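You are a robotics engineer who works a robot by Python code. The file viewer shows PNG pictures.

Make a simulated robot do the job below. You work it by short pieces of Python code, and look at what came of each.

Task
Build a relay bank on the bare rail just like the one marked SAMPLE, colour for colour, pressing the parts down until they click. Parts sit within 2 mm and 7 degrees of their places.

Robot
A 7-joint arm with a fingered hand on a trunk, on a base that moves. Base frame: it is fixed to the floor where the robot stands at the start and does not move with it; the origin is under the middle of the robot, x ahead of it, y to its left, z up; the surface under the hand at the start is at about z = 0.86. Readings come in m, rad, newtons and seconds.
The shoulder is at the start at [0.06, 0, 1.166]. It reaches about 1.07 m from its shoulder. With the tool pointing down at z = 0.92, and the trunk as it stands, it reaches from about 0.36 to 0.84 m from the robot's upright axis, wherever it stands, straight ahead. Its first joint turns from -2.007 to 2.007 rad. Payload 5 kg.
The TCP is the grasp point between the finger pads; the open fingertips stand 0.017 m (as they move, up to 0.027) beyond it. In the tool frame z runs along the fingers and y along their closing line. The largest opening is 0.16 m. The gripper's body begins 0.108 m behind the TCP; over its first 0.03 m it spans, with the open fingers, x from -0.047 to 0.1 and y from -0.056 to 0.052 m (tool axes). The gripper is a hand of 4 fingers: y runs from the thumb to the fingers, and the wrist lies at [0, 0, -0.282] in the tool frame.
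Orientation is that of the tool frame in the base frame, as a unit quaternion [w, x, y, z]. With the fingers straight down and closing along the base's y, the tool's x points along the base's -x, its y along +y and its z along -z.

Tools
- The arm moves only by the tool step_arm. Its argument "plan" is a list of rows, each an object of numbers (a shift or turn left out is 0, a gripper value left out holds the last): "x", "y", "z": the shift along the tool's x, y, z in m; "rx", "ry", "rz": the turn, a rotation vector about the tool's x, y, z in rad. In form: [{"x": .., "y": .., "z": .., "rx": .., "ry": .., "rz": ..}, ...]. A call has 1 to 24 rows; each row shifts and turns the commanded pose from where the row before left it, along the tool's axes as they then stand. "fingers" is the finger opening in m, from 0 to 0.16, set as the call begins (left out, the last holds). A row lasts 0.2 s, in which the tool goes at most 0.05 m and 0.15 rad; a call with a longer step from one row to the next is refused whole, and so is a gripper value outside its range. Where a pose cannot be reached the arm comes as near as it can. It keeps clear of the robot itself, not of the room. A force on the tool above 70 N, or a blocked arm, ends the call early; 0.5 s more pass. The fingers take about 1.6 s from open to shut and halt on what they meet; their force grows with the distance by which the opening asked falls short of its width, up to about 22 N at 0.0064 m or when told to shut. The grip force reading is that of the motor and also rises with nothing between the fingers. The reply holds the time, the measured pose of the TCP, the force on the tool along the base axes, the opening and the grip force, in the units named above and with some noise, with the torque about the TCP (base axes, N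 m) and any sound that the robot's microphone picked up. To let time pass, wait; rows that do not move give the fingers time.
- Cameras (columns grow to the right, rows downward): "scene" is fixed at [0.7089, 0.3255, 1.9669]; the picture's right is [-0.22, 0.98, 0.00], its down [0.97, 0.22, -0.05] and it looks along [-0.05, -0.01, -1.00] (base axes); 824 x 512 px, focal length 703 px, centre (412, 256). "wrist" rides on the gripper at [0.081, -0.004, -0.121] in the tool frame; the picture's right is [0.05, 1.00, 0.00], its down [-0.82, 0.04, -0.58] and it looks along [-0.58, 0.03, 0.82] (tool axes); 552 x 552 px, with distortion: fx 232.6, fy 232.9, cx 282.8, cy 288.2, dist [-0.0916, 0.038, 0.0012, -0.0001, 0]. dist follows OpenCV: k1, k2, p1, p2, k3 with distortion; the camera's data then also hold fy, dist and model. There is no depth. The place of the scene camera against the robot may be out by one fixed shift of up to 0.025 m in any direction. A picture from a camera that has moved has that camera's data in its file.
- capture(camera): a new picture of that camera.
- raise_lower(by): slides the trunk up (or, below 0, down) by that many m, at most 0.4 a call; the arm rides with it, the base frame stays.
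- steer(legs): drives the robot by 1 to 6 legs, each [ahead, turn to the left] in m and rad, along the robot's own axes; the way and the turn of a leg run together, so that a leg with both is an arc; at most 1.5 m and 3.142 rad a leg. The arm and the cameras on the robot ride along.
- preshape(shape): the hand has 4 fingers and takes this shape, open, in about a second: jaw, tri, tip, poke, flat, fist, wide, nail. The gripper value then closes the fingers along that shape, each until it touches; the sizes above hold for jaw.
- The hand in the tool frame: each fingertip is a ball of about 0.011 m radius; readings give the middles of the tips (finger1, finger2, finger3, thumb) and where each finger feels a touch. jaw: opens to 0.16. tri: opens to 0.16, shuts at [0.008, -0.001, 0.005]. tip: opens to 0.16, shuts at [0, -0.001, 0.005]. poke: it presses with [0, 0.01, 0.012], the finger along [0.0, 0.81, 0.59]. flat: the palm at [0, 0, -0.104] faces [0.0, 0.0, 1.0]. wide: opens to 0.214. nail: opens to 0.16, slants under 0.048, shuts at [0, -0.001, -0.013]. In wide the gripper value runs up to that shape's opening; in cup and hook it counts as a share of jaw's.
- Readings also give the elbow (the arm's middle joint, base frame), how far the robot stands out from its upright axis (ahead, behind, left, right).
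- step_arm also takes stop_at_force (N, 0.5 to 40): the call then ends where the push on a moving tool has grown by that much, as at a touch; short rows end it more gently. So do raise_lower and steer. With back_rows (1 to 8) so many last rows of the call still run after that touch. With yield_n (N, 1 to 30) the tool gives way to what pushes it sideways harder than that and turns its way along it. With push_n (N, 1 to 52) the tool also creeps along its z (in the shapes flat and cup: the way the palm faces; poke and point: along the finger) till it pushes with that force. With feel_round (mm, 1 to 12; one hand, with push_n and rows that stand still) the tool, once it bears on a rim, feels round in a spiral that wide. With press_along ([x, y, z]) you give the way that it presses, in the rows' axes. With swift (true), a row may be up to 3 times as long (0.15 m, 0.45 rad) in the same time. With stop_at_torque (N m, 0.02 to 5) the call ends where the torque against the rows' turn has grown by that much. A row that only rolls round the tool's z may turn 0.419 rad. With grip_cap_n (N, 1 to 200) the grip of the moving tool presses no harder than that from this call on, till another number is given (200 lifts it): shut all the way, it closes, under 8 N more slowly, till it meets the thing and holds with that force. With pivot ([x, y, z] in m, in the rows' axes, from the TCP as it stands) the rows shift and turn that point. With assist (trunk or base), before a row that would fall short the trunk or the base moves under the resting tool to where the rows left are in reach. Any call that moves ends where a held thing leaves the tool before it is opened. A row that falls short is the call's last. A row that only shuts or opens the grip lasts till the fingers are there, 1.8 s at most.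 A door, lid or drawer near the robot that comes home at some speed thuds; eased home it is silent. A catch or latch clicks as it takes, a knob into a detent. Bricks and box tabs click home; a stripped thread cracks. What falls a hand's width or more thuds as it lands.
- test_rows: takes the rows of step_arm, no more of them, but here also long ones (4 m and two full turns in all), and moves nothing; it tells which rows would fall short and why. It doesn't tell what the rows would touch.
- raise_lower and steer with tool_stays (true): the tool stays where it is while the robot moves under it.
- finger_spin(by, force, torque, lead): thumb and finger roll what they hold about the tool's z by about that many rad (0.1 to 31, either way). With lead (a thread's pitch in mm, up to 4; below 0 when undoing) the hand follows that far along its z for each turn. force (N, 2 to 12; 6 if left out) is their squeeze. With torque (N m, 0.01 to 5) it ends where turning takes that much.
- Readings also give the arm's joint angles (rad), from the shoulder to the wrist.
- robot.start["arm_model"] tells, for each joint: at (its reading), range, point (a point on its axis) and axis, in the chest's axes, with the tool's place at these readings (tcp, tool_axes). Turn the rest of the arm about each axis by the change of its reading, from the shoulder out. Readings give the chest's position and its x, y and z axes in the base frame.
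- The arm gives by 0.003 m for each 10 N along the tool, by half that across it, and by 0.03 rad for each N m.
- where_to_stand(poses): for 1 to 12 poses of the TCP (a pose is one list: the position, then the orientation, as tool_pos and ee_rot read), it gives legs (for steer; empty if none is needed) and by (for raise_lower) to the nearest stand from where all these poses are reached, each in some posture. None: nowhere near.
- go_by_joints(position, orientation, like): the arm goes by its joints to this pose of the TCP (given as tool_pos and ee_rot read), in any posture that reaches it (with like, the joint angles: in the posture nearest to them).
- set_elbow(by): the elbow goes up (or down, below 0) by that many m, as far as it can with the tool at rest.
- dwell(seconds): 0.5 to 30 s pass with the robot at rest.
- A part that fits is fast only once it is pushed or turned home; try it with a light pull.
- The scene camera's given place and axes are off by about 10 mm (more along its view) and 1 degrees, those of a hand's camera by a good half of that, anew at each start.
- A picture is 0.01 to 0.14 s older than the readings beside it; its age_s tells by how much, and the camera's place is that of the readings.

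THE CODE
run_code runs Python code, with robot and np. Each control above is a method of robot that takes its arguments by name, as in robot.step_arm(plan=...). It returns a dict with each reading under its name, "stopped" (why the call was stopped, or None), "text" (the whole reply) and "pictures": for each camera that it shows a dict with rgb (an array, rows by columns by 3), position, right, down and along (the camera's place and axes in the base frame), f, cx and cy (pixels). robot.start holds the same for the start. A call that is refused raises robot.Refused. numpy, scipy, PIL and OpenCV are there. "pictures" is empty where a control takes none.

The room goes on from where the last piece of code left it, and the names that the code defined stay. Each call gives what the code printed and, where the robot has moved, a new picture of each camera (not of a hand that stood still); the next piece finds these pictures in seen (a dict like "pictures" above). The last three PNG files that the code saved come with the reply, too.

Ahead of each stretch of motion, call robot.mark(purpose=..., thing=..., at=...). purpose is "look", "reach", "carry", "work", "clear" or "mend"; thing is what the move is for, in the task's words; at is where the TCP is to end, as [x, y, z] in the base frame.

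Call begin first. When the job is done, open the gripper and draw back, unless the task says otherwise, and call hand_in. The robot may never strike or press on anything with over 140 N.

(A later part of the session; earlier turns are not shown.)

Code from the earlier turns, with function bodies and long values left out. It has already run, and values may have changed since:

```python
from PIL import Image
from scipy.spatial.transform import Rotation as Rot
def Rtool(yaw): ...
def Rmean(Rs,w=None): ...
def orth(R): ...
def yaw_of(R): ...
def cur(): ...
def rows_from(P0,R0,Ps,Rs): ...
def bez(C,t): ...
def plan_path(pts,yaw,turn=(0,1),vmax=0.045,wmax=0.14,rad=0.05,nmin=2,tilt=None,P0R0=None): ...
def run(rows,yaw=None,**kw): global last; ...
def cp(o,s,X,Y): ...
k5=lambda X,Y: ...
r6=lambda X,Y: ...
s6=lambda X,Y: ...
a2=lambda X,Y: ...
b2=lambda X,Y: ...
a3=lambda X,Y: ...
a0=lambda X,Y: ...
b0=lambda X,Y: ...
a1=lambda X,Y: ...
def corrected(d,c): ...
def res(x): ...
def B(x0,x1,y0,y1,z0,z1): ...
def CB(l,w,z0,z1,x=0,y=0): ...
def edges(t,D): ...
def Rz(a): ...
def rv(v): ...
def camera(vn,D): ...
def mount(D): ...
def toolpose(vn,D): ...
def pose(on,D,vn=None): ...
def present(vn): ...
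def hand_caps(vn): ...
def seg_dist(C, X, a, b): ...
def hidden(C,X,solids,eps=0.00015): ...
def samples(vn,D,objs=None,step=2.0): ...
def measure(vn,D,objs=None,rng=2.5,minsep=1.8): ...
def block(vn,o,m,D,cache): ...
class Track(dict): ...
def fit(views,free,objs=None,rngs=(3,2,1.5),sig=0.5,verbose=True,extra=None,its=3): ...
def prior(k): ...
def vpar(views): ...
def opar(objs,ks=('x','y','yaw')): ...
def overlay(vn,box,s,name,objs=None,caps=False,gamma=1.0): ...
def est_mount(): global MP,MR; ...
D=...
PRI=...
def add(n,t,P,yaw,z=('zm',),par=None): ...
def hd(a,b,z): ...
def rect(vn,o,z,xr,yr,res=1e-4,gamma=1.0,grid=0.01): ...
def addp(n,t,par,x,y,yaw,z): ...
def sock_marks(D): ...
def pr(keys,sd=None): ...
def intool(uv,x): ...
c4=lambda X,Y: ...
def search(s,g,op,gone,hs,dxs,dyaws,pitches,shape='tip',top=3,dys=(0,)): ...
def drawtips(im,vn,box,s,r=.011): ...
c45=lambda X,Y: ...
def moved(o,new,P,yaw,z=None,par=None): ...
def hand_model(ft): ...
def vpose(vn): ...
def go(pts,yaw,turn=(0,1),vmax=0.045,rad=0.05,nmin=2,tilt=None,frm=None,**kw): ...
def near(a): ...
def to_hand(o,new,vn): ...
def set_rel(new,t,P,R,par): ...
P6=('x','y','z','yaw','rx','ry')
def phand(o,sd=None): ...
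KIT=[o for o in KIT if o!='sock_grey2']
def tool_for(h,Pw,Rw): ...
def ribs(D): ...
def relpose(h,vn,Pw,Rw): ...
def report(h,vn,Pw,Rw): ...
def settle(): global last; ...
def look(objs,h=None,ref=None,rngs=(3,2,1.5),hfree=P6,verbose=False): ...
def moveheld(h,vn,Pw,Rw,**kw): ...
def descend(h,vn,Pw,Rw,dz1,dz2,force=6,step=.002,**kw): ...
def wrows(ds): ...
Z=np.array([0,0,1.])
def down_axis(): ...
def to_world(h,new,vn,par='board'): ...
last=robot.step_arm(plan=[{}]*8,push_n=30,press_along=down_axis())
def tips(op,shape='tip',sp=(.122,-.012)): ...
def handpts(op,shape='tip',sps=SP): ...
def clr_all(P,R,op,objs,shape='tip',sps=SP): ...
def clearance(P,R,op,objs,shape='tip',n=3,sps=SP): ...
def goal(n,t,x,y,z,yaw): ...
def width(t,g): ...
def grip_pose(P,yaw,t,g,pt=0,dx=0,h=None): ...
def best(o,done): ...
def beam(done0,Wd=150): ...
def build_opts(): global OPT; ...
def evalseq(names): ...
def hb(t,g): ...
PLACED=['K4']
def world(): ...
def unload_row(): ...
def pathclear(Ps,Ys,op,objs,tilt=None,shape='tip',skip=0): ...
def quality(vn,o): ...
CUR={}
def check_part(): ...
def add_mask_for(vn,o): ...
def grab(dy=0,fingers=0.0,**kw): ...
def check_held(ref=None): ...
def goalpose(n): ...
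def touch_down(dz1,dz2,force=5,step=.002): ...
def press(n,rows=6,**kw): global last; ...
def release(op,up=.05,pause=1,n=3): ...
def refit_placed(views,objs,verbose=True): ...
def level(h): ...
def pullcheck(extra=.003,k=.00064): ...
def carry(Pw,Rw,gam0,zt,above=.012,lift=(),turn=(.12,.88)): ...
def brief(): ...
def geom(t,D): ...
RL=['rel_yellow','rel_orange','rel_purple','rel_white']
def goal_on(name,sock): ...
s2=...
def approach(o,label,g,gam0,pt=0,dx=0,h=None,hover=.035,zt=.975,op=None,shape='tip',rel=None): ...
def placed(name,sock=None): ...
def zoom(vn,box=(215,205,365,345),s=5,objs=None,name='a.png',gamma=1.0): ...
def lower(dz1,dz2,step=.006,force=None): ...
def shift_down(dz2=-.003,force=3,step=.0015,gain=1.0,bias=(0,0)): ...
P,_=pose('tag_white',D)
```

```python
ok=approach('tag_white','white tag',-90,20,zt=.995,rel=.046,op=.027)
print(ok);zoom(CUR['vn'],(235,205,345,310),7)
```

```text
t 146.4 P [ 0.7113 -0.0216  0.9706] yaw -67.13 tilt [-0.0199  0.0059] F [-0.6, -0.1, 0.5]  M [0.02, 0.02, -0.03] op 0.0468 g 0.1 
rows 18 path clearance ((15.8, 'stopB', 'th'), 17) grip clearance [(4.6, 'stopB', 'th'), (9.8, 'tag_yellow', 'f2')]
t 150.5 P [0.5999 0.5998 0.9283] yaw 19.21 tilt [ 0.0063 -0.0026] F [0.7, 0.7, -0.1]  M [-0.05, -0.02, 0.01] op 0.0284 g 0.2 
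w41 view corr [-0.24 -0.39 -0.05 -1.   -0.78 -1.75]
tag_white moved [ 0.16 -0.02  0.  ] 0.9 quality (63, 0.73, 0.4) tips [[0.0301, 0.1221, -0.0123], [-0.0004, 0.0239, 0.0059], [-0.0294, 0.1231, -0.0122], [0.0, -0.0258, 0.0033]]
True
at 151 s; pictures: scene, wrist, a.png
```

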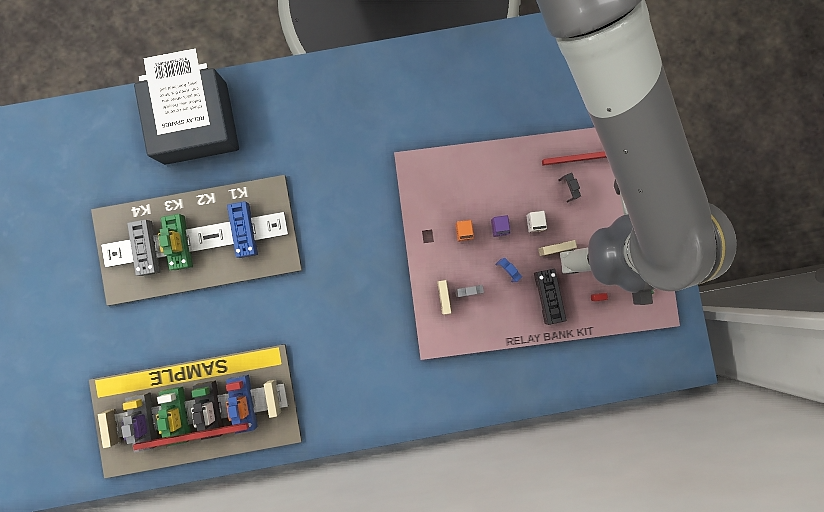

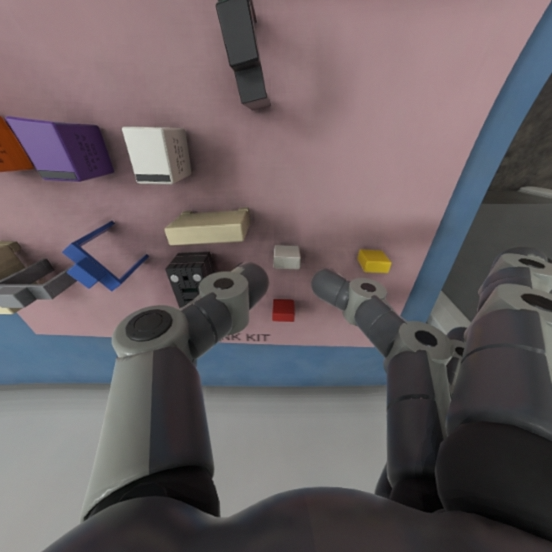

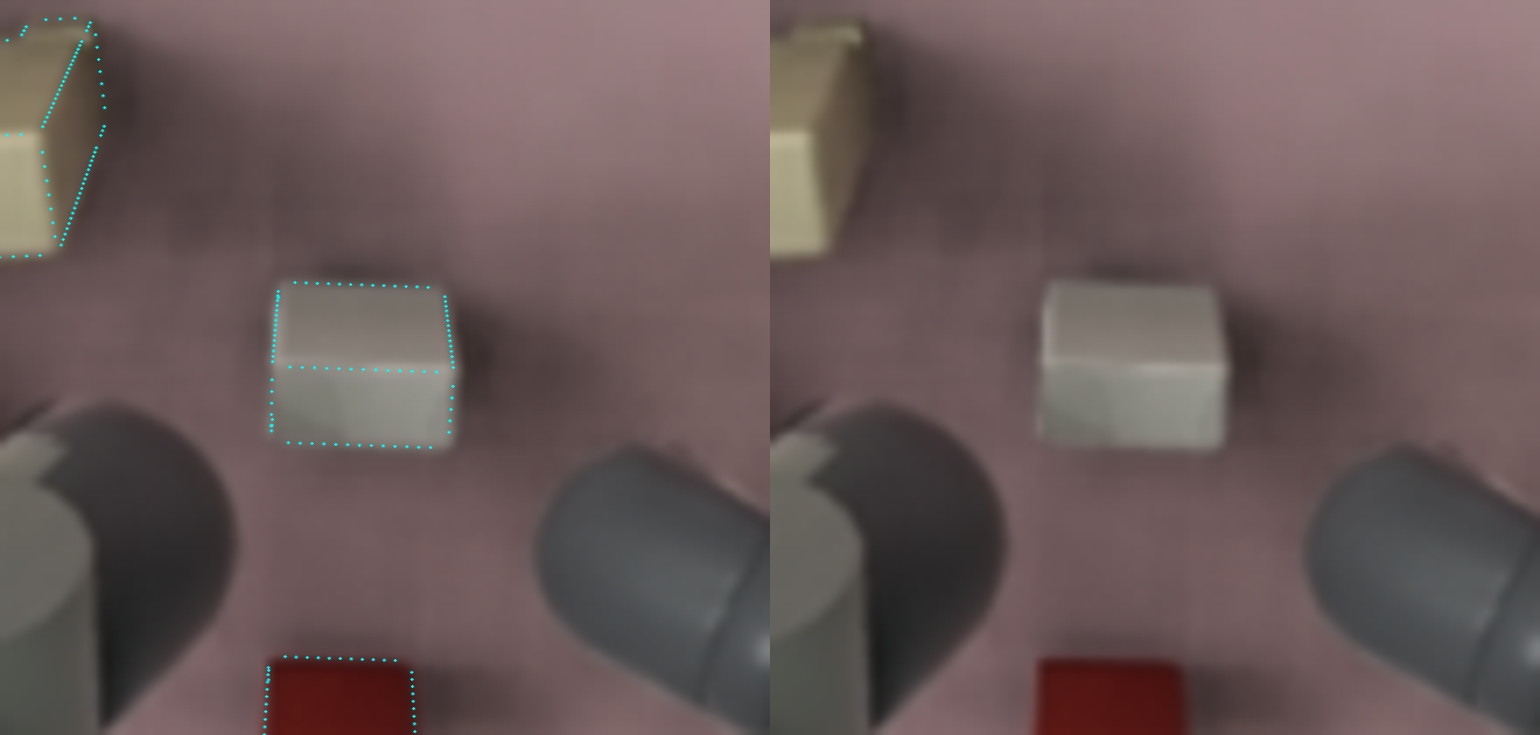

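```python
TG=['tag_white','tag_red','tag_green','tag_yellow'];D.update(tL=.02,tW=.01,tH=.022,bev_tag=.001)
sd=fit(['w5','w18','w35',CUR['vn']],['tL','tW','tH','bev_tag']+opar(TG),objs=TG,rngs=(1.5,1.2,1.2));pr(['tL','tW','tH','bev_tag'],sd);print([round(float(np.degrees(D[o+'.yaw'])),1) for o in TG],quality(CUR['vn'],'tag_white'))
if grab(fingers=0.004):
    level(CUR['h_']);carry(*goal_on('tag','K3'),22,1.0,above=.016,lift=(.004,.008))
    zoom(CUR['vn'],(235,215,345,320),7)
```

```text
w5 65 med 0.19; w18 133 med 0.22; w35 122 med 0.19; w41 182 med 0.19; 
{'tL': (19.78, 0.13), 'tW': (9.89, 0.2), 'tH': (21.43, 0.11), 'bev_tag': (0.96, 0.28)}
[109.2, 110.0, 111.7, 109.2] (65, 0.8, 0.28)
t 152.9 P [0.6024 0.5991 0.8955] yaw 19.31 tilt [-0.0017 -0.0045] F [0.2, 0.3, 0.6]  M [0.01, 0.01, -0.01] op 0.0284 g 0.1 
t 154.4 P [0.6025 0.599  0.8956] yaw 19.19 tilt [-0.0018 -0.0045] F [-0.3, 0.1, 0.1] [-0.19, -0.03, 0.17] M [-0.02, 0.0, 0.01] op 0.0184 g 22.0 
    ['touch: [-, [0.0002, 0.0103, 0.0056], -, [-0.0001, -0.0099, 0.0032]]']
w42 view corr [ 0.74  0.84  1.27  0.82 -1.03 -0.42]
h6 {'x': -0.02, 'y': -0.79, 'z': -20.73, 'yaw': 90.07, 'rx': 0.24, 'ry': 0.18} 
h6 {'x': -3.09, 'y': -0.64, 'z': -13.91, 'yaw': 92.3, 'rx': -1.8, 'ry': -1.39} [0.75, 0.28, 1.34, 1.06, 0.69, 0.78]
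quality (57, 0.77, 0.15) tips [[0.0299, 0.1086, -0.0005], [0.0002, 0.0183, 0.0048], [-0.0303, 0.107, -0.0021], [0.0007, -0.0191, 0.0033]]
rows 19 path clearance ((6.4, 'C3', 'f2'), 17)
t 159.1 P [ 0.6868 -0.0339  0.9287] yaw 20.32 tilt [-0.0026  0.0015] F [-0.1, 1.1, 0.9]  M [-0.03, 0.02, -0.02] op 0.0183 g 21.8 
    ['touch: [-, [0.0005, 0.0107, 0.0051], -, [0.0001, -0.0103, 0.0031]]']
h6 {'x': -3.33, 'y': -0.62, 'z': -12.96, 'yaw': 92.69, 'rx': -2.45, 'ry': -1.74} [0.68, 0.26, 1.19, 0.9, 0.54, 0.77]
w43 view corr [-1.23  0.5   0.96  0.6  -0.95 -0.68]
quality (58, 0.9, 0.13)
offset mm [-0.16 -1.17 16.61] deg [-2.43 -1.8   0.31]
at 160 s; pictures: scene, wrist, a.png
```

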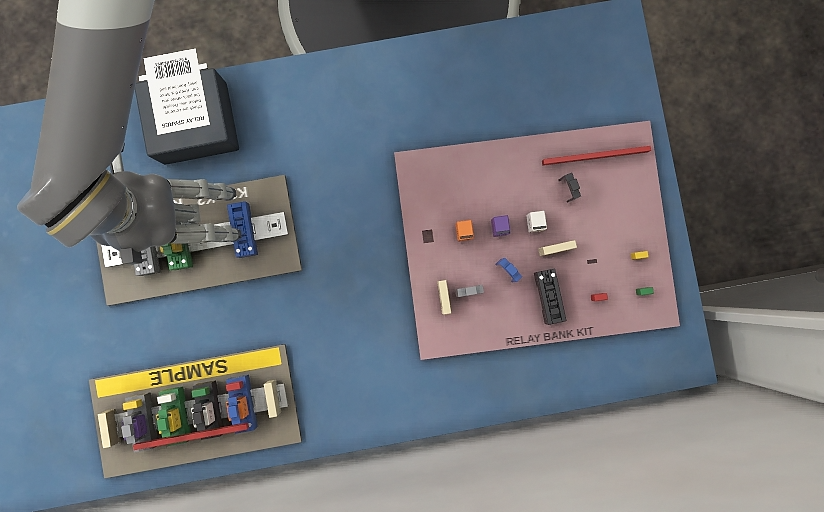

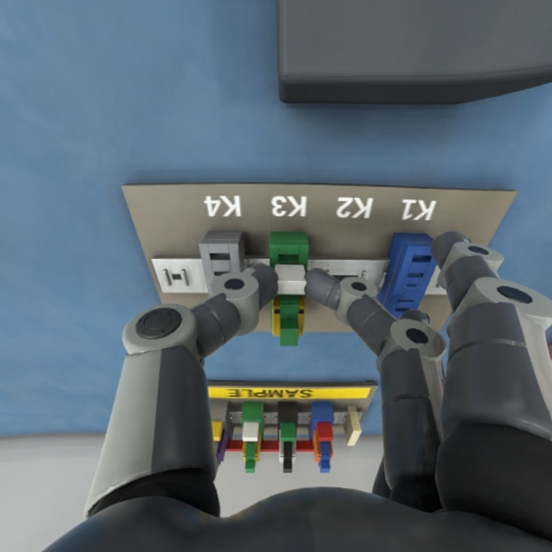

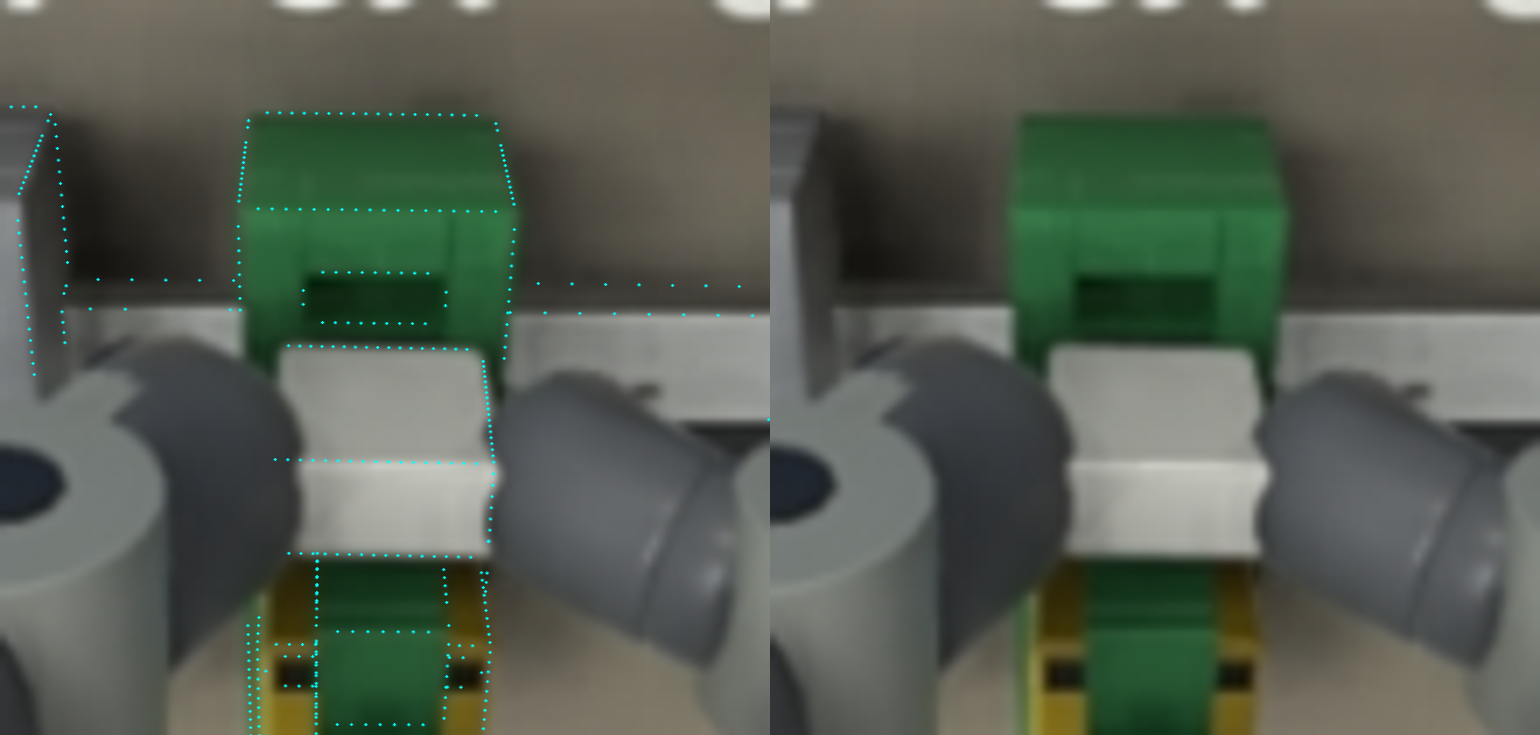

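```python
s2=s2.replace("ok&=seg_dist(C,Xw,a,b)>r+0.001","ok&=seg_dist(C,Xw,a,b)>r+(-0.0003 if OBJ[o].get('par')=='tool' else 0.001)")
s2=s2.replace("st=step*(3 if OBJ[o]['t'] in('mat','board','sboard') and l>60 else 1)","st=step*(3 if OBJ[o]['t'] in('mat','board','sboard') and l>60 else .6 if OBJ[o].get('par')=='tool' and OBJ[o]['t'] in('tag','clip') else 1)")
exec(s2)
to_hand('tag_white','h6','w42');phand('h6')
PRI.update({'h6.z':(D['h6.z']+.0012,.0004),'h6.x':(D['h6.x'],.0007),'h6.yaw':(D['h6.yaw'],.015),'h6.rx':(0,.015),'h6.ry':(0,.015)});D['h6.z']+=.0012
for vn in('w42','w43'):
    sd=fit([vn],opar(['h6'],P6),objs=['h6'],rngs=(2,1.5,1.2),verbose=False);phand('h6',sd);print(quality(vn,'h6'))
report('h6','w43',CUR['Pw'],CUR['Rw']);zoom('w43',(260,240,320,305),12)
```

```text
h6 {'x': -0.02, 'y': -0.79, 'z': -20.73, 'yaw': 90.07, 'rx': 0.24, 'ry': 0.18} 
h6 {'x': -0.16, 'y': -0.1, 'z': -19.29, 'yaw': 90.49, 'rx': 1.08, 'ry': -0.14} [0.21, 0.11, 0.35, 0.61, 0.46, 0.61]
(91, 0.79, 0.23)
h6 {'x': 0.1, 'y': -0.03, 'z': -19.3, 'yaw': 90.45, 'rx': -0.42, 'ry': -0.4} [0.22, 0.12, 0.36, 0.62, 0.37, 0.58]
(88, 0.68, 0.24)
offset mm [ 0.29 -4.62 10.27] deg [-0.41 -0.45 -1.93]
at 160 s; pictures: a.png
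```

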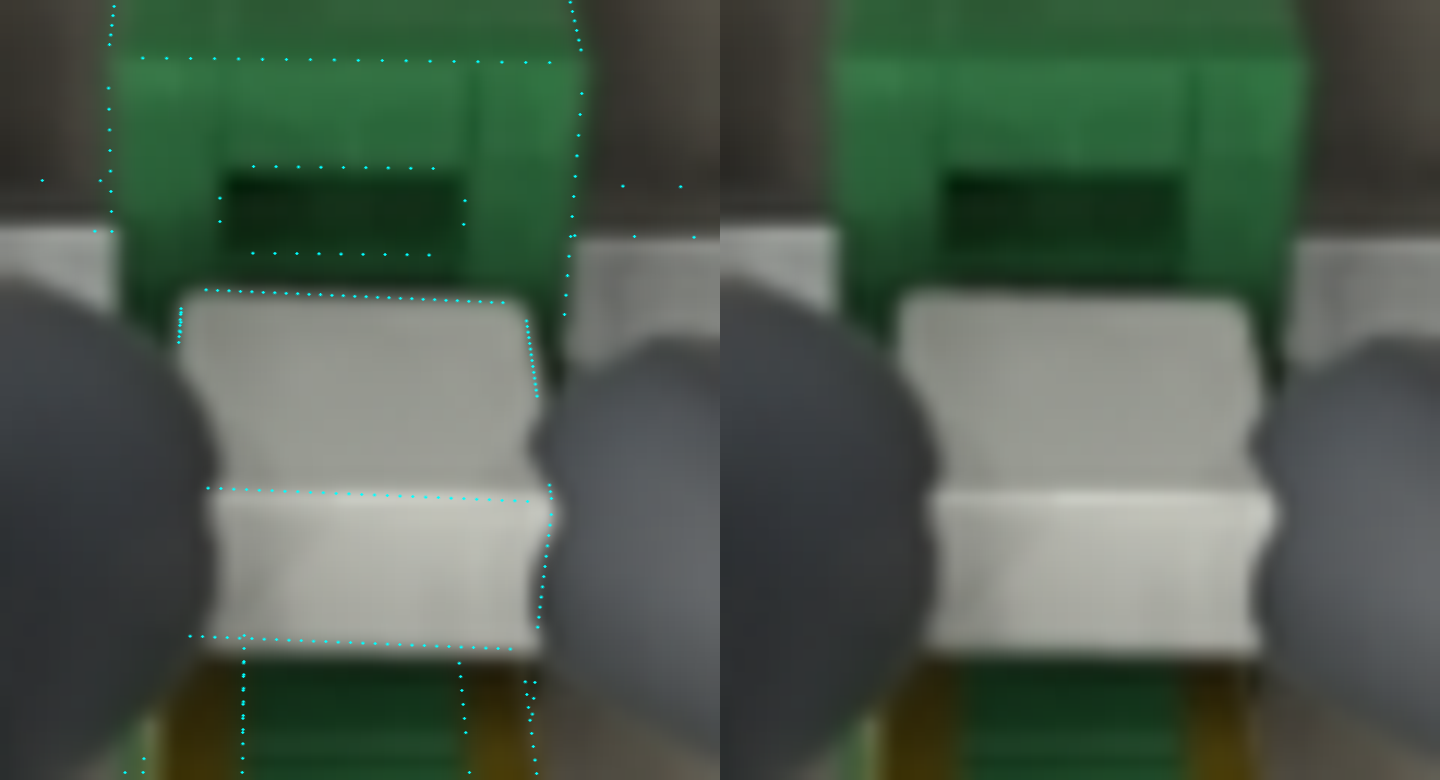

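```python
s2=s2.replace("        Xw=X@R.T+P;Tw=T@R.T\n","""        if OBJ[o].get('par')=='tool' and OBJ[o]['t']=='tag' and OBJ[o].get('len',True): ok&=~((np.abs(X[:,0])>.0072)&(X[:,2]>.0075))
        Xw=X@R.T+P;Tw=T@R.T
""")
exec(s2)
PRI.update({'h6.yaw':(PRI['h6.yaw'][0],.04),'h6.rx':(0,.03),'h6.ry':(0,.03)})
for vn in('w42','w43'):
    sd=fit([vn],opar(['h6'],P6),objs=['h6'],rngs=(2,1.5,1.2),verbose=False);phand('h6',sd);print(quality(vn,'h6'))
report('h6','w43',CUR['Pw'],CUR['Rw']);a=overlay('w42',(260,245,320,305),12,None);b=overlay('w43',(260,245,320,305),12,None);Image.fromarray(np.hstack([a,b])).save('a.png')
```

```text
h6 {'x': -0.19, 'y': -0.12, 'z': -19.44, 'yaw': 90.61, 'rx': 2.06, 'ry': 0.71} [0.21, 0.15, 0.36, 1.09, 0.49, 1.39]
(67, 0.9, 0.1)
h6 {'x': 0.12, 'y': -0.01, 'z': -19.28, 'yaw': 90.89, 'rx': -0.79, 'ry': 0.65} [0.22, 0.16, 0.37, 1.07, 0.38, 1.44]
(66, 0.76, 0.13)
offset mm [ 0.31 -4.64 10.29] deg [-0.77  0.61 -1.49]
at 160 s; pictures: a.png
```

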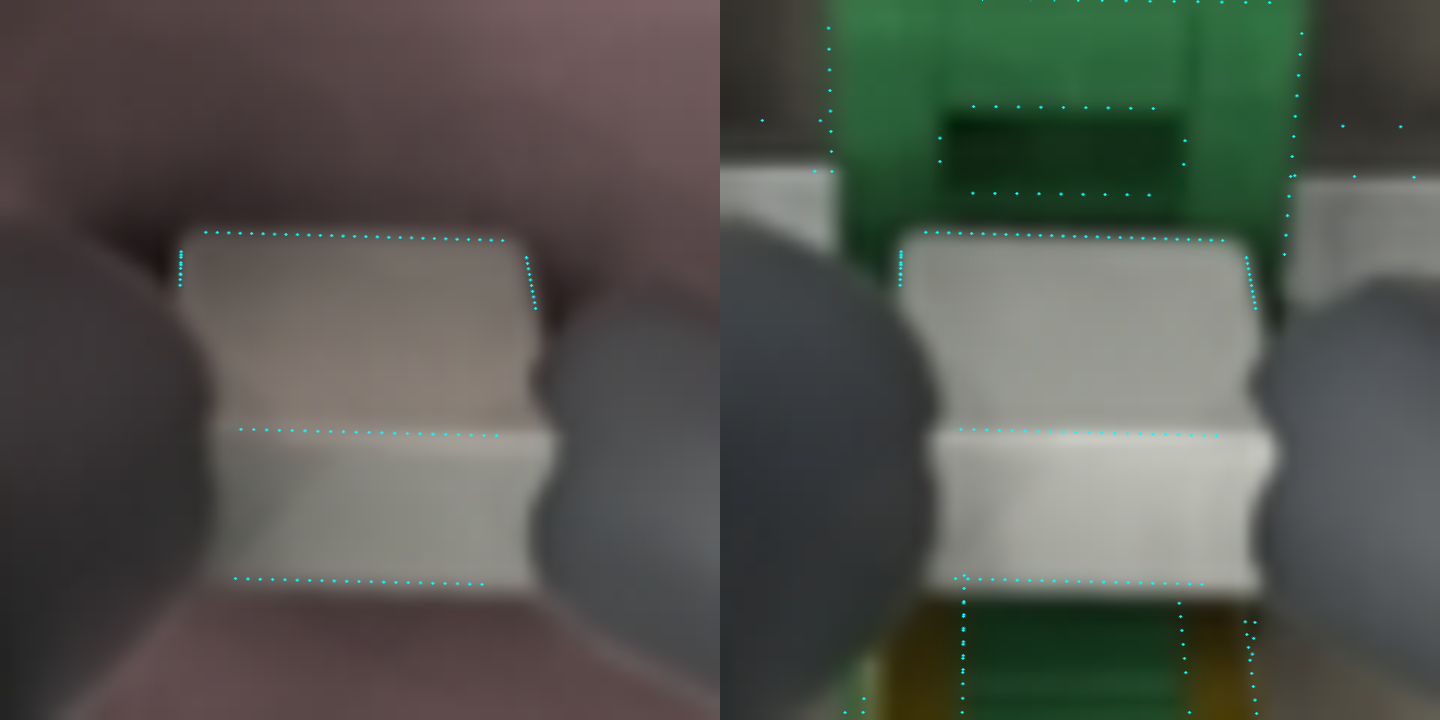

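```python
s2=s2.replace("        bev=D.get(","        if OBJ[o]['t'] in('tag','rel'): ok0=~(f1&f2&(ei<ns)&(occ==1))\n        else: ok0=True\n        bev=D.get(").replace("ok=(ei>=ns)|(occ==1)|(occ==3)","ok=((ei>=ns)|(occ==1)|(occ==3))&ok0")
exec(s2)
D.update(tL=.02,tW=.01,tH=.022,bev_tag=.001);PRI['tW']=(.01,.0001);PRI['tL']=(.02,.0001)
sd=fit(['w5','w18','w35','w41'],['tL','tW','tH','bev_tag']+opar(TG),objs=TG,rngs=(1.5,1.2,1.2));pr(['tL','tW','tH','bev_tag'],sd)
sd=fit(['w4','w5','w18','w24','w30','w41'],['rL','rW','rH','bev_rel']+opar(RL),objs=RL,rngs=(1.5,1.2));pr(['rL','rW','rH','bev_rel'],sd)
for vn in('w42','w43'):
    sd=fit([vn],opar(['h6'],P6),objs=['h6'],rngs=(2.5,1.5,1.2),verbose=False);phand('h6',sd);print(quality(vn,'h6'))
report('h6','w43',CUR['Pw'],CUR['Rw']);overlay('w43',(260,245,320,305),10,'a.png');
```

```text
w5 49 med 0.17; w18 90 med 0.15; w35 91 med 0.12; w41 146 med 0.12; 
{'tL': (19.95, 0.08), 'tW': (9.96, 0.09), 'tH': (21.78, 0.13), 'bev_tag': (1.36, 0.16)}
w4 234 med 0.14; w5 149 med 0.17; w18 199 med 0.15; w24 281 med 0.15; w30 318 med 0.16; w41 215 med 0.17; 
{'rL': (27.77, 0.06), 'rW': (21.85, 0.09), 'rH': (33.93, 0.05), 'bev_rel': (1.41, 0.13)}
h6 {'x': -0.28, 'y': -0.06, 'z': -19.46, 'yaw': 90.4, 'rx': 1.97, 'ry': 0.88} [0.22, 0.16, 0.37, 1.11, 0.61, 1.41]
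(49, 1.0, 0.1)
h6 {'x': -0.09, 'y': 0.04, 'z': -19.41, 'yaw': 90.56, 'rx': 2.05, 'ry': 0.86} [0.22, 0.16, 0.37, 1.11, 0.6, 1.4]
(49, 1.0, 0.08)
offset mm [ 0.37 -4.43 10.16] deg [ 2.07  0.78 -1.82]
at 160 s; pictures: a.png
```

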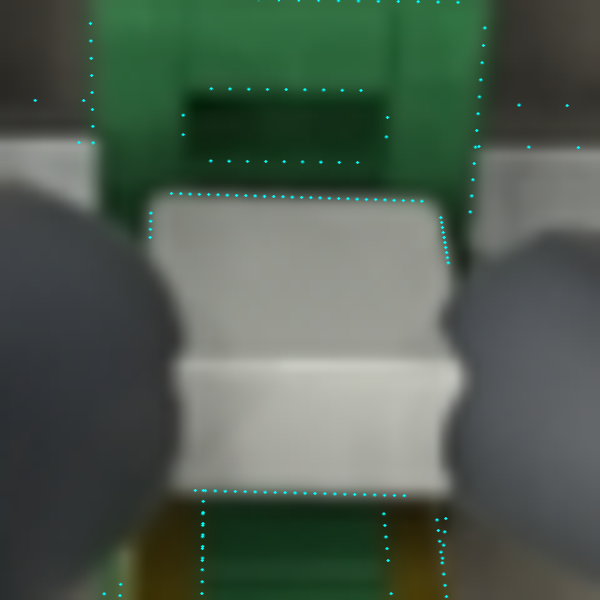

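```python
def notilt(h,f=0.):
    for k in('rx','ry'): D[h+'.'+k]=PRI[h+'.'+k][0]+f*(D[h+'.'+k]-PRI[h+'.'+k][0])
notilt('h6',.4)
moveheld('h6','w43',CUR['Pw']+Z*.009,CUR['Rw'],vmax=.003,stop_at_force=3);settle();d,e=check_held()
if np.abs(d[:2]).max()<.0015: d,e=shift_down()
zoom(CUR['vn'],(255,235,325,310),10)
```

```text
t 160.8 P [ 0.6818 -0.0354  0.9274] yaw 22.16 tilt [-0.0085 -0.015 ] F [0.4, 0.8, -0.7]  M [0.01, 0.04, 0.0] op 0.0183 g 22.4 
    ['touch: [-, [0.0006, 0.0102, 0.0055], -, [-0.0001, -0.0104, 0.0038]]']
h6 {'x': -0.22, 'y': 0.02, 'z': -19.4, 'yaw': 90.36, 'rx': 2.68, 'ry': 0.87} [0.22, 0.16, 0.37, 1.1, 0.6, 1.39]
w44 view corr [-1.52  0.24  1.8  -0.36 -1.54 -0.92]
quality (49, 1.0, 0.09)
offset mm [0.28 0.39 8.76] deg [ 1.78  0.45 -0.25]
t 163.0 P [ 0.6815 -0.0356  0.9244] yaw 22.12 tilt [-0.0089 -0.0155] F [0.5, 0.3, 0.2]  M [0.0, 0.04, 0.02] op 0.0183 g 22.2 STOP stopped in row 6: the force on the tool changed by as much as was aske
    ['touch: [-, [-0.0007, 0.01, 0.0055], -, [-0.0001, -0.0096, 0.0032]]']
h6 {'x': -0.07, 'y': 0.11, 'z': -19.37, 'yaw': 90.51, 'rx': 2.29, 'ry': 0.91} [0.23, 0.17, 0.37, 1.15, 0.65, 1.4]
w45 view corr [-0.71 -0.94  0.81  1.13 -1.14 -0.68]
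quality (49, 1.0, 0.1)
offset mm [-0.03 -0.03  4.94] deg [ 1.37  0.5  -0.09]
at 163 s; pictures: scene, wrist, a.png
```

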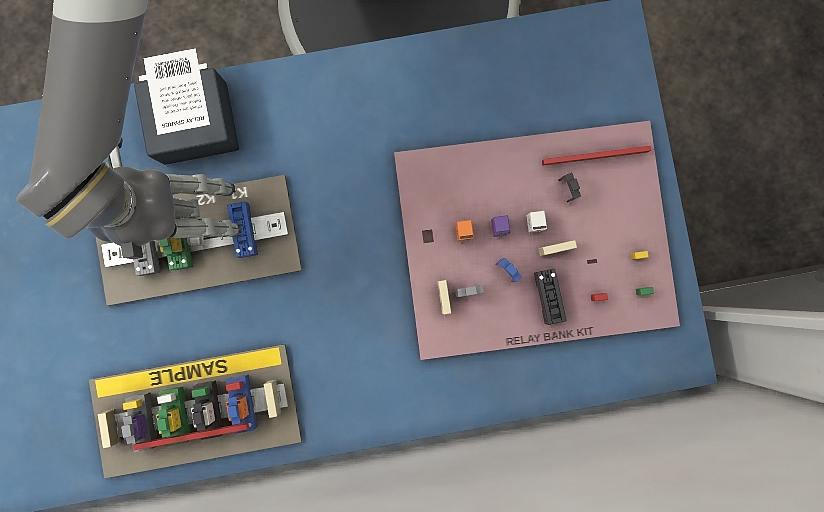

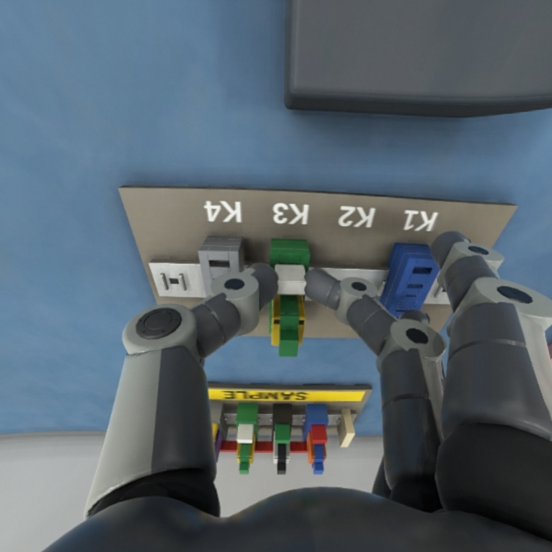

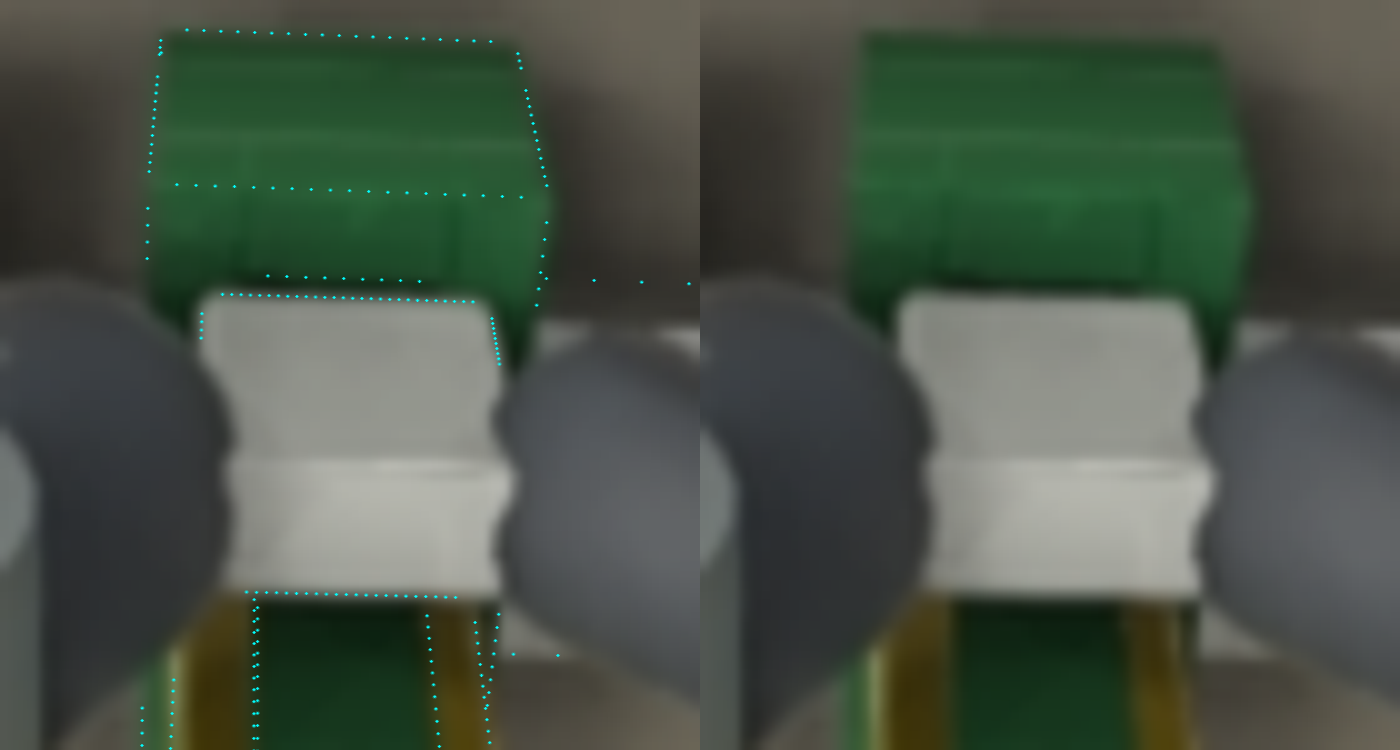

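```python
ok=press(10,6);check_held();print(ok)
```

```text
t 164.4 P [ 0.6825 -0.0345  0.9218] yaw 22.10 tilt [-0.0075 -0.019 ] F [-1.4, 1.0, 8.1] [-0.75, 0.56, 6.32] M [0.03, 0.04, 0.0] op 0.0188 g 21.7 
    ['touch: [-, [-0.0001, 0.0118, 0.0045], -, [-0.0002, -0.009, 0.0032]]']
h6 {'x': -0.04, 'y': 0.42, 'z': -19.31, 'yaw': 91.45, 'rx': 3.47, 'ry': 1.03} [0.24, 0.18, 0.37, 1.18, 0.7, 1.41]
w46 view corr [-1.08  0.18  1.02  0.79 -1.55 -0.7 ]
quality (54, 1.0, 0.07)
offset mm [ 0.07 -0.57  1.89] deg [2.4  0.7  0.85]
False
at 164 s; pictures: scene, wrist
```

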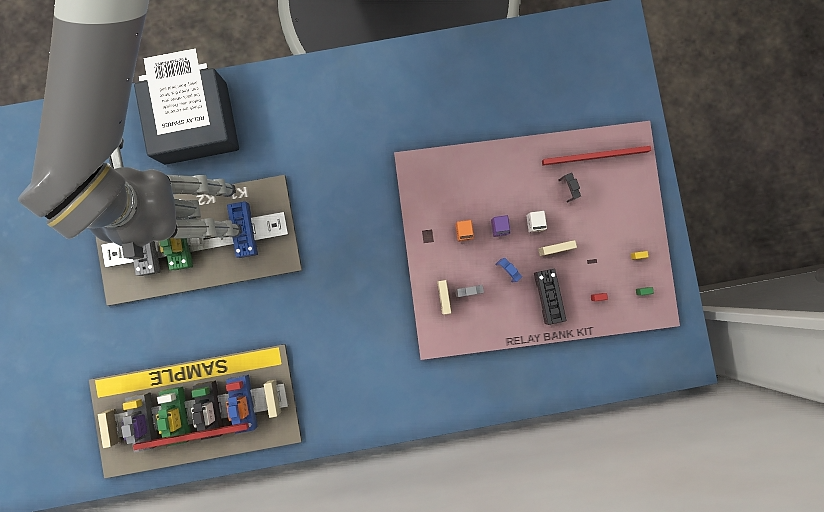

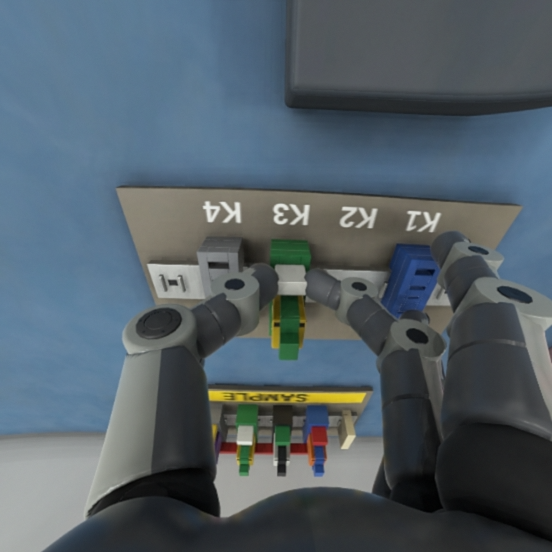

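```python
ok=press(15,5);PRI['h6.z']=(-.0188,.001);check_held();print(ok)
```

```text
t 165.6 P [ 0.6817 -0.0362  0.9176] yaw 22.12 tilt [-0.0064 -0.0198] F [-2.9, 1.4, 14.9] [-1.56, 0.83, 11.17] M [0.07, 0.06, -0.01] op 0.0191 g 22.2 
    ['touch: [-, [-0.0004, 0.0105, 0.0047], -, [0.0006, -0.0089, 0.0031]]', 'heard: snap']
h6 {'x': 0.39, 'y': 0.9, 'z': -18.17, 'yaw': 89.9, 'rx': 0.71, 'ry': 0.11} [0.56, 0.23, 0.76, 1.43, 1.53, 1.5]
w47 view corr [-0.73 -1.    0.08  0.82 -0.38 -1.35]
quality (23, 1.0, 0.07)
offset mm [ 0.01 -1.03 -0.58] deg [-0.43 -0.22 -0.72]
True
at 166 s; pictures: scene, wrist
```

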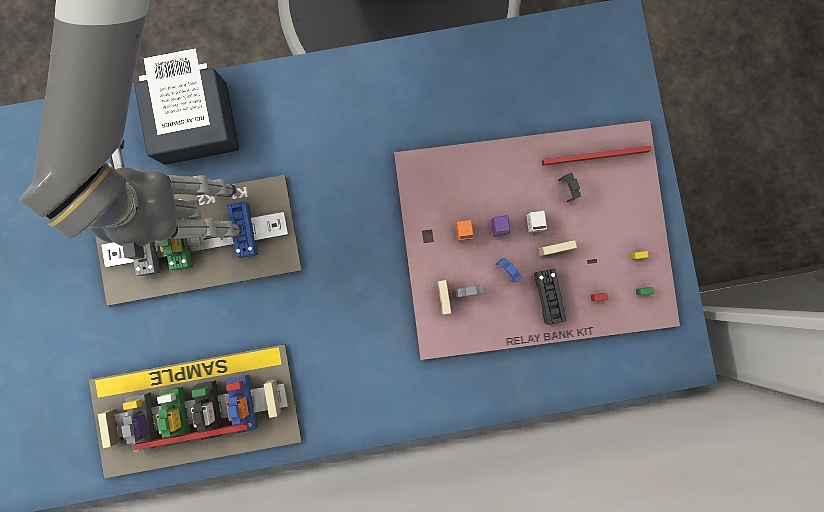

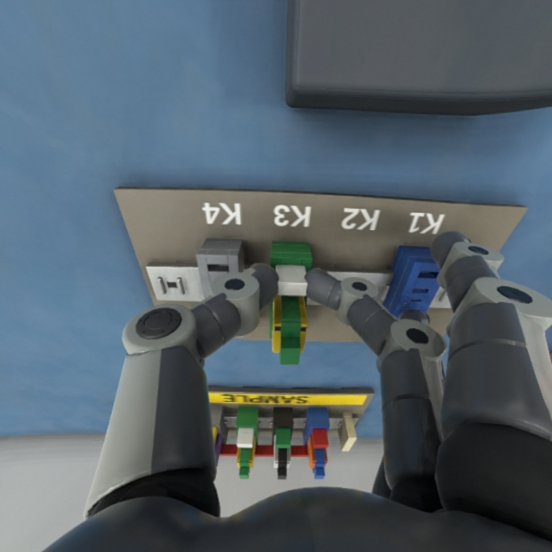

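```python
placed('T3');D['T3.x']=D['K3.x']+D['xT'];D['T3.yaw']=np.pi/2
f=pullcheck(.0015)
if f<-1.5:
    ok=approach('stopB','end stop',-90,25,zt=.995,rel=.028,op=.059,h=.030)
    print(ok);zoom(CUR['vn'],(205,195,375,320),4.5)
```

```text
T3 {'x': -29.16, 'y': -25.04, 'z': 27.96, 'yaw': 89.24, 'rx': 0.0, 'ry': 0.0} 
t 166.5 P [ 0.6819 -0.0354  0.9194] yaw 22.11 tilt [-0.0084 -0.0149] F [0.8, -1.3, -3.5] [0.87, -0.23, -3.89] M [-0.01, 0.0, 0.0] op 0.0185 g 21.9 
    ['touch: [-, [0.0004, 0.0109, 0.0055], -, [0.0004, -0.0104, 0.0026]]']
t 168.6 P [ 0.6815 -0.0348  0.9514] yaw 22.11 tilt [-0.0079 -0.0163] F [0.9, -0.2, 0.0]  M [-0.02, 0.03, 0.0] op 0.0283 g 0.1 
rows 17 path clearance ((21.1, 'stopB', 'f2'), 16) grip clearance [(5.5, 'tag_yellow', 'f3'), (14.1, 'clip_blue', 'th')]
t 172.5 P [0.5922 0.5385 0.9465] yaw 25.07 tilt [0.0002 0.0008] F [0.5, 0.5, -0.1]  M [0.01, 0.04, 0.0] op 0.0597 g 0.1 
w48 view corr [ 1.22 -0.52 -0.44 -0.38  2.82  0.08]
stopB moved [ 0.02 -0.03  0.  ] 0.28 quality (124, 0.78, 0.21) tips [[0.0297, 0.1191, -0.0104], [0.0003, 0.0399, 0.0052], [-0.0302, 0.1254, -0.0152], [0.0005, -0.0416, 0.0035]]
True
at 173 s; pictures: scene, wrist, a.png
```

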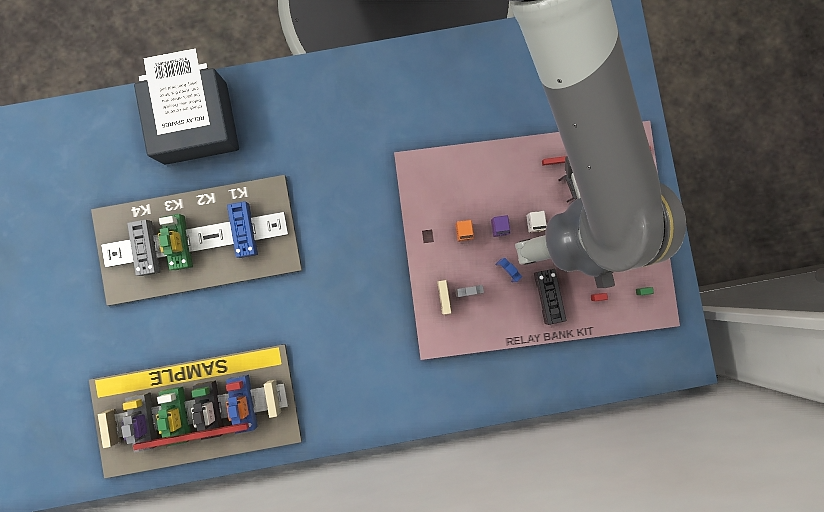

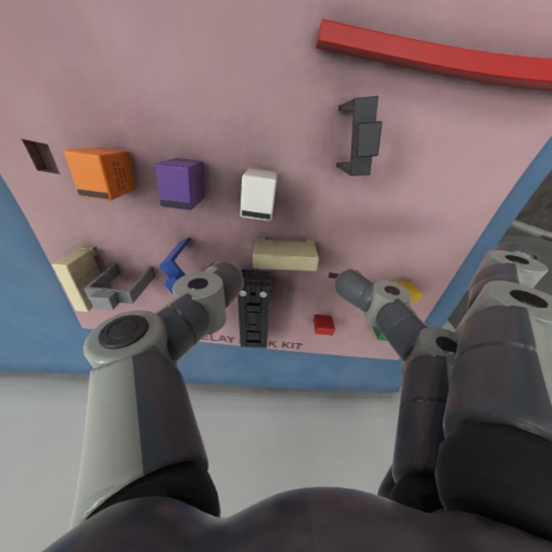

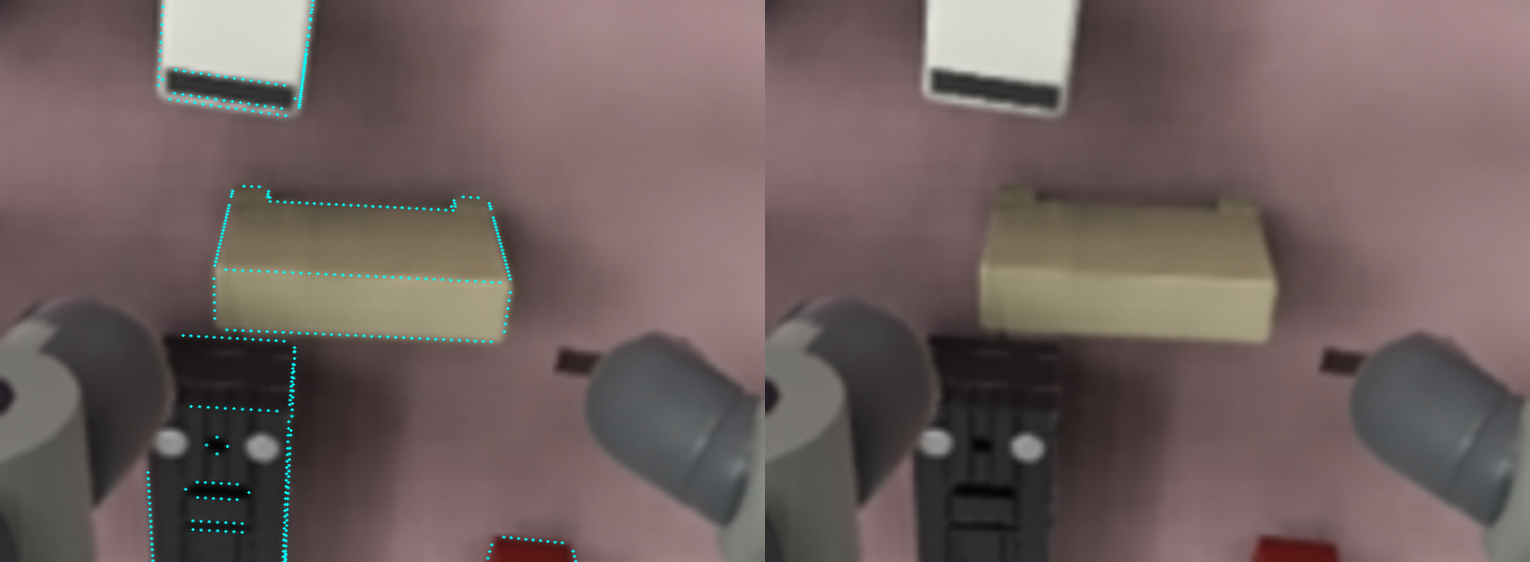

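```python
def carry(Pw,Rw,gam0,zt,above=.012,lift=(),turn=(.12,.88),test=False):
    c=CUR;h=c['h_'];Pt,y,tl=tool_for(h,Pw,Rw);y+=2*np.pi*np.round((np.radians(gam0)-y)/(2*np.pi));c.update(Pw=Pw,Rw=Rw)
    robot.mark(purpose='carry',thing=c['label'],at=[round(float(x),4) for x in Pt])
    P0,R0,y0=cur();pre=wrows([Z*k for k in lift]);P0=P0+Z*sum(lift)
    pts=[[P0[0],P0[1],zt],[Pt[0],Pt[1],zt],Pt+Z*above]
    rows,Ps,Ys=plan_path(pts,y,turn=turn,tilt=tl,rad=.04,P0R0=(P0,R0,y0))
    pc=pathclear(Ps,Ys,width(c['t'],c['g']),KIT+PLACED+['box'],tilt=tl,shape=c['shape']);print('rows',len(rows),'path clearance',pc)
    if test and len(pre+rows)<=24:
        t=robot.test_rows(plan=pre+rows)['text'];print(t)
        if 'short' in t and 'no row' not in t.lower() and 'none' not in t.lower(): return None,None
    run(pre+rows,y);brief();settle();return check_held()
if grab(fingers=0.035):
    level(CUR['h_']);d,e=carry(*goalpose('stopB'),-67,1.0,above=.012,test=True)
    if d is not None: zoom(CUR['vn'],(205,205,375,330),4.5);print(last['joint angles'])
```

```text
t 175.0 P [0.5965 0.5388 0.9098] yaw 25.06 tilt [0.     0.0002] F [0.0, -0.7, 0.2]  M [0.0, 0.01, 0.03] op 0.0597 g 0.1 
t 176.1 P [0.5962 0.5387 0.9096] yaw 25.07 tilt [0.0001 0.001 ] F [-0.2, 0.3, -0.5] [-0.05, -0.04, 0.06] M [0.02, 0.03, -0.01] op 0.0452 g 22.2 
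    ['touch: [-, [0.0, 0.0254, 0.0062], -, [0.0003, -0.0245, 0.0043]]']
w49 view corr [ 0.   -0.86 -0.4   0.31  2.26  0.48]
h7 {'x': 0.21, 'y': 0.05, 'z': -35.29, 'yaw': 90.03, 'rx': 0.03, 'ry': 0.02} 
h7 {'x': -0.95, 'y': -0.65, 'z': -31.75, 'yaw': 91.67, 'rx': -1.6, 'ry': -1.92} [0.37, 0.23, 0.7, 0.4, 0.33, 0.5]
quality (139, 0.76, 0.18) tips [[0.0307, 0.1094, -0.0029], [0.0003, 0.0319, 0.0057], [-0.0304, 0.1106, -0.0046], [0.0, -0.0343, 0.0038]]
rows 20 path clearance ((20.1, 'clip_blue', 'th'), 0)
every row is in reach
fingertips at the last pose, as now bent (base frame): [[0.838, -0.046, 0.919], [0.776, -0.102, 0.91], [0.861, -0.102, 0.921], [0.714, -0.127, 0.912]]
t 180.6 P [ 0.7466 -0.1153  0.9151] yaw -69.04 tilt [0.0033 0.0027] F [-0.1, -0.7, -0.6]  M [0.02, -0.01, 0.0] op 0.0447 g 22.2 
    ['touch: [-, [0.0005, 0.025, 0.0059], -, [-0.0001, -0.0251, 0.004]]']
h7 {'x': 0.91, 'y': 0.02, 'z': -36.03, 'yaw': 90.14, 'rx': 1.28, 'ry': 0.21} [0.23, 0.2, 0.41, 0.56, 0.3, 0.75]
w50 view corr [-0.69  0.47  0.18 -5.17 -0.14 -0.36]
quality (121, 0.88, 0.13)
offset mm [-1.31 -2.41  6.01] deg [ 1.08  0.31 -1.46]
[0.852, 1.161, -0.122, 0.738, -0.312, 1.485, -1.257]
at 181 s; pictures: scene, wrist, a.png
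```

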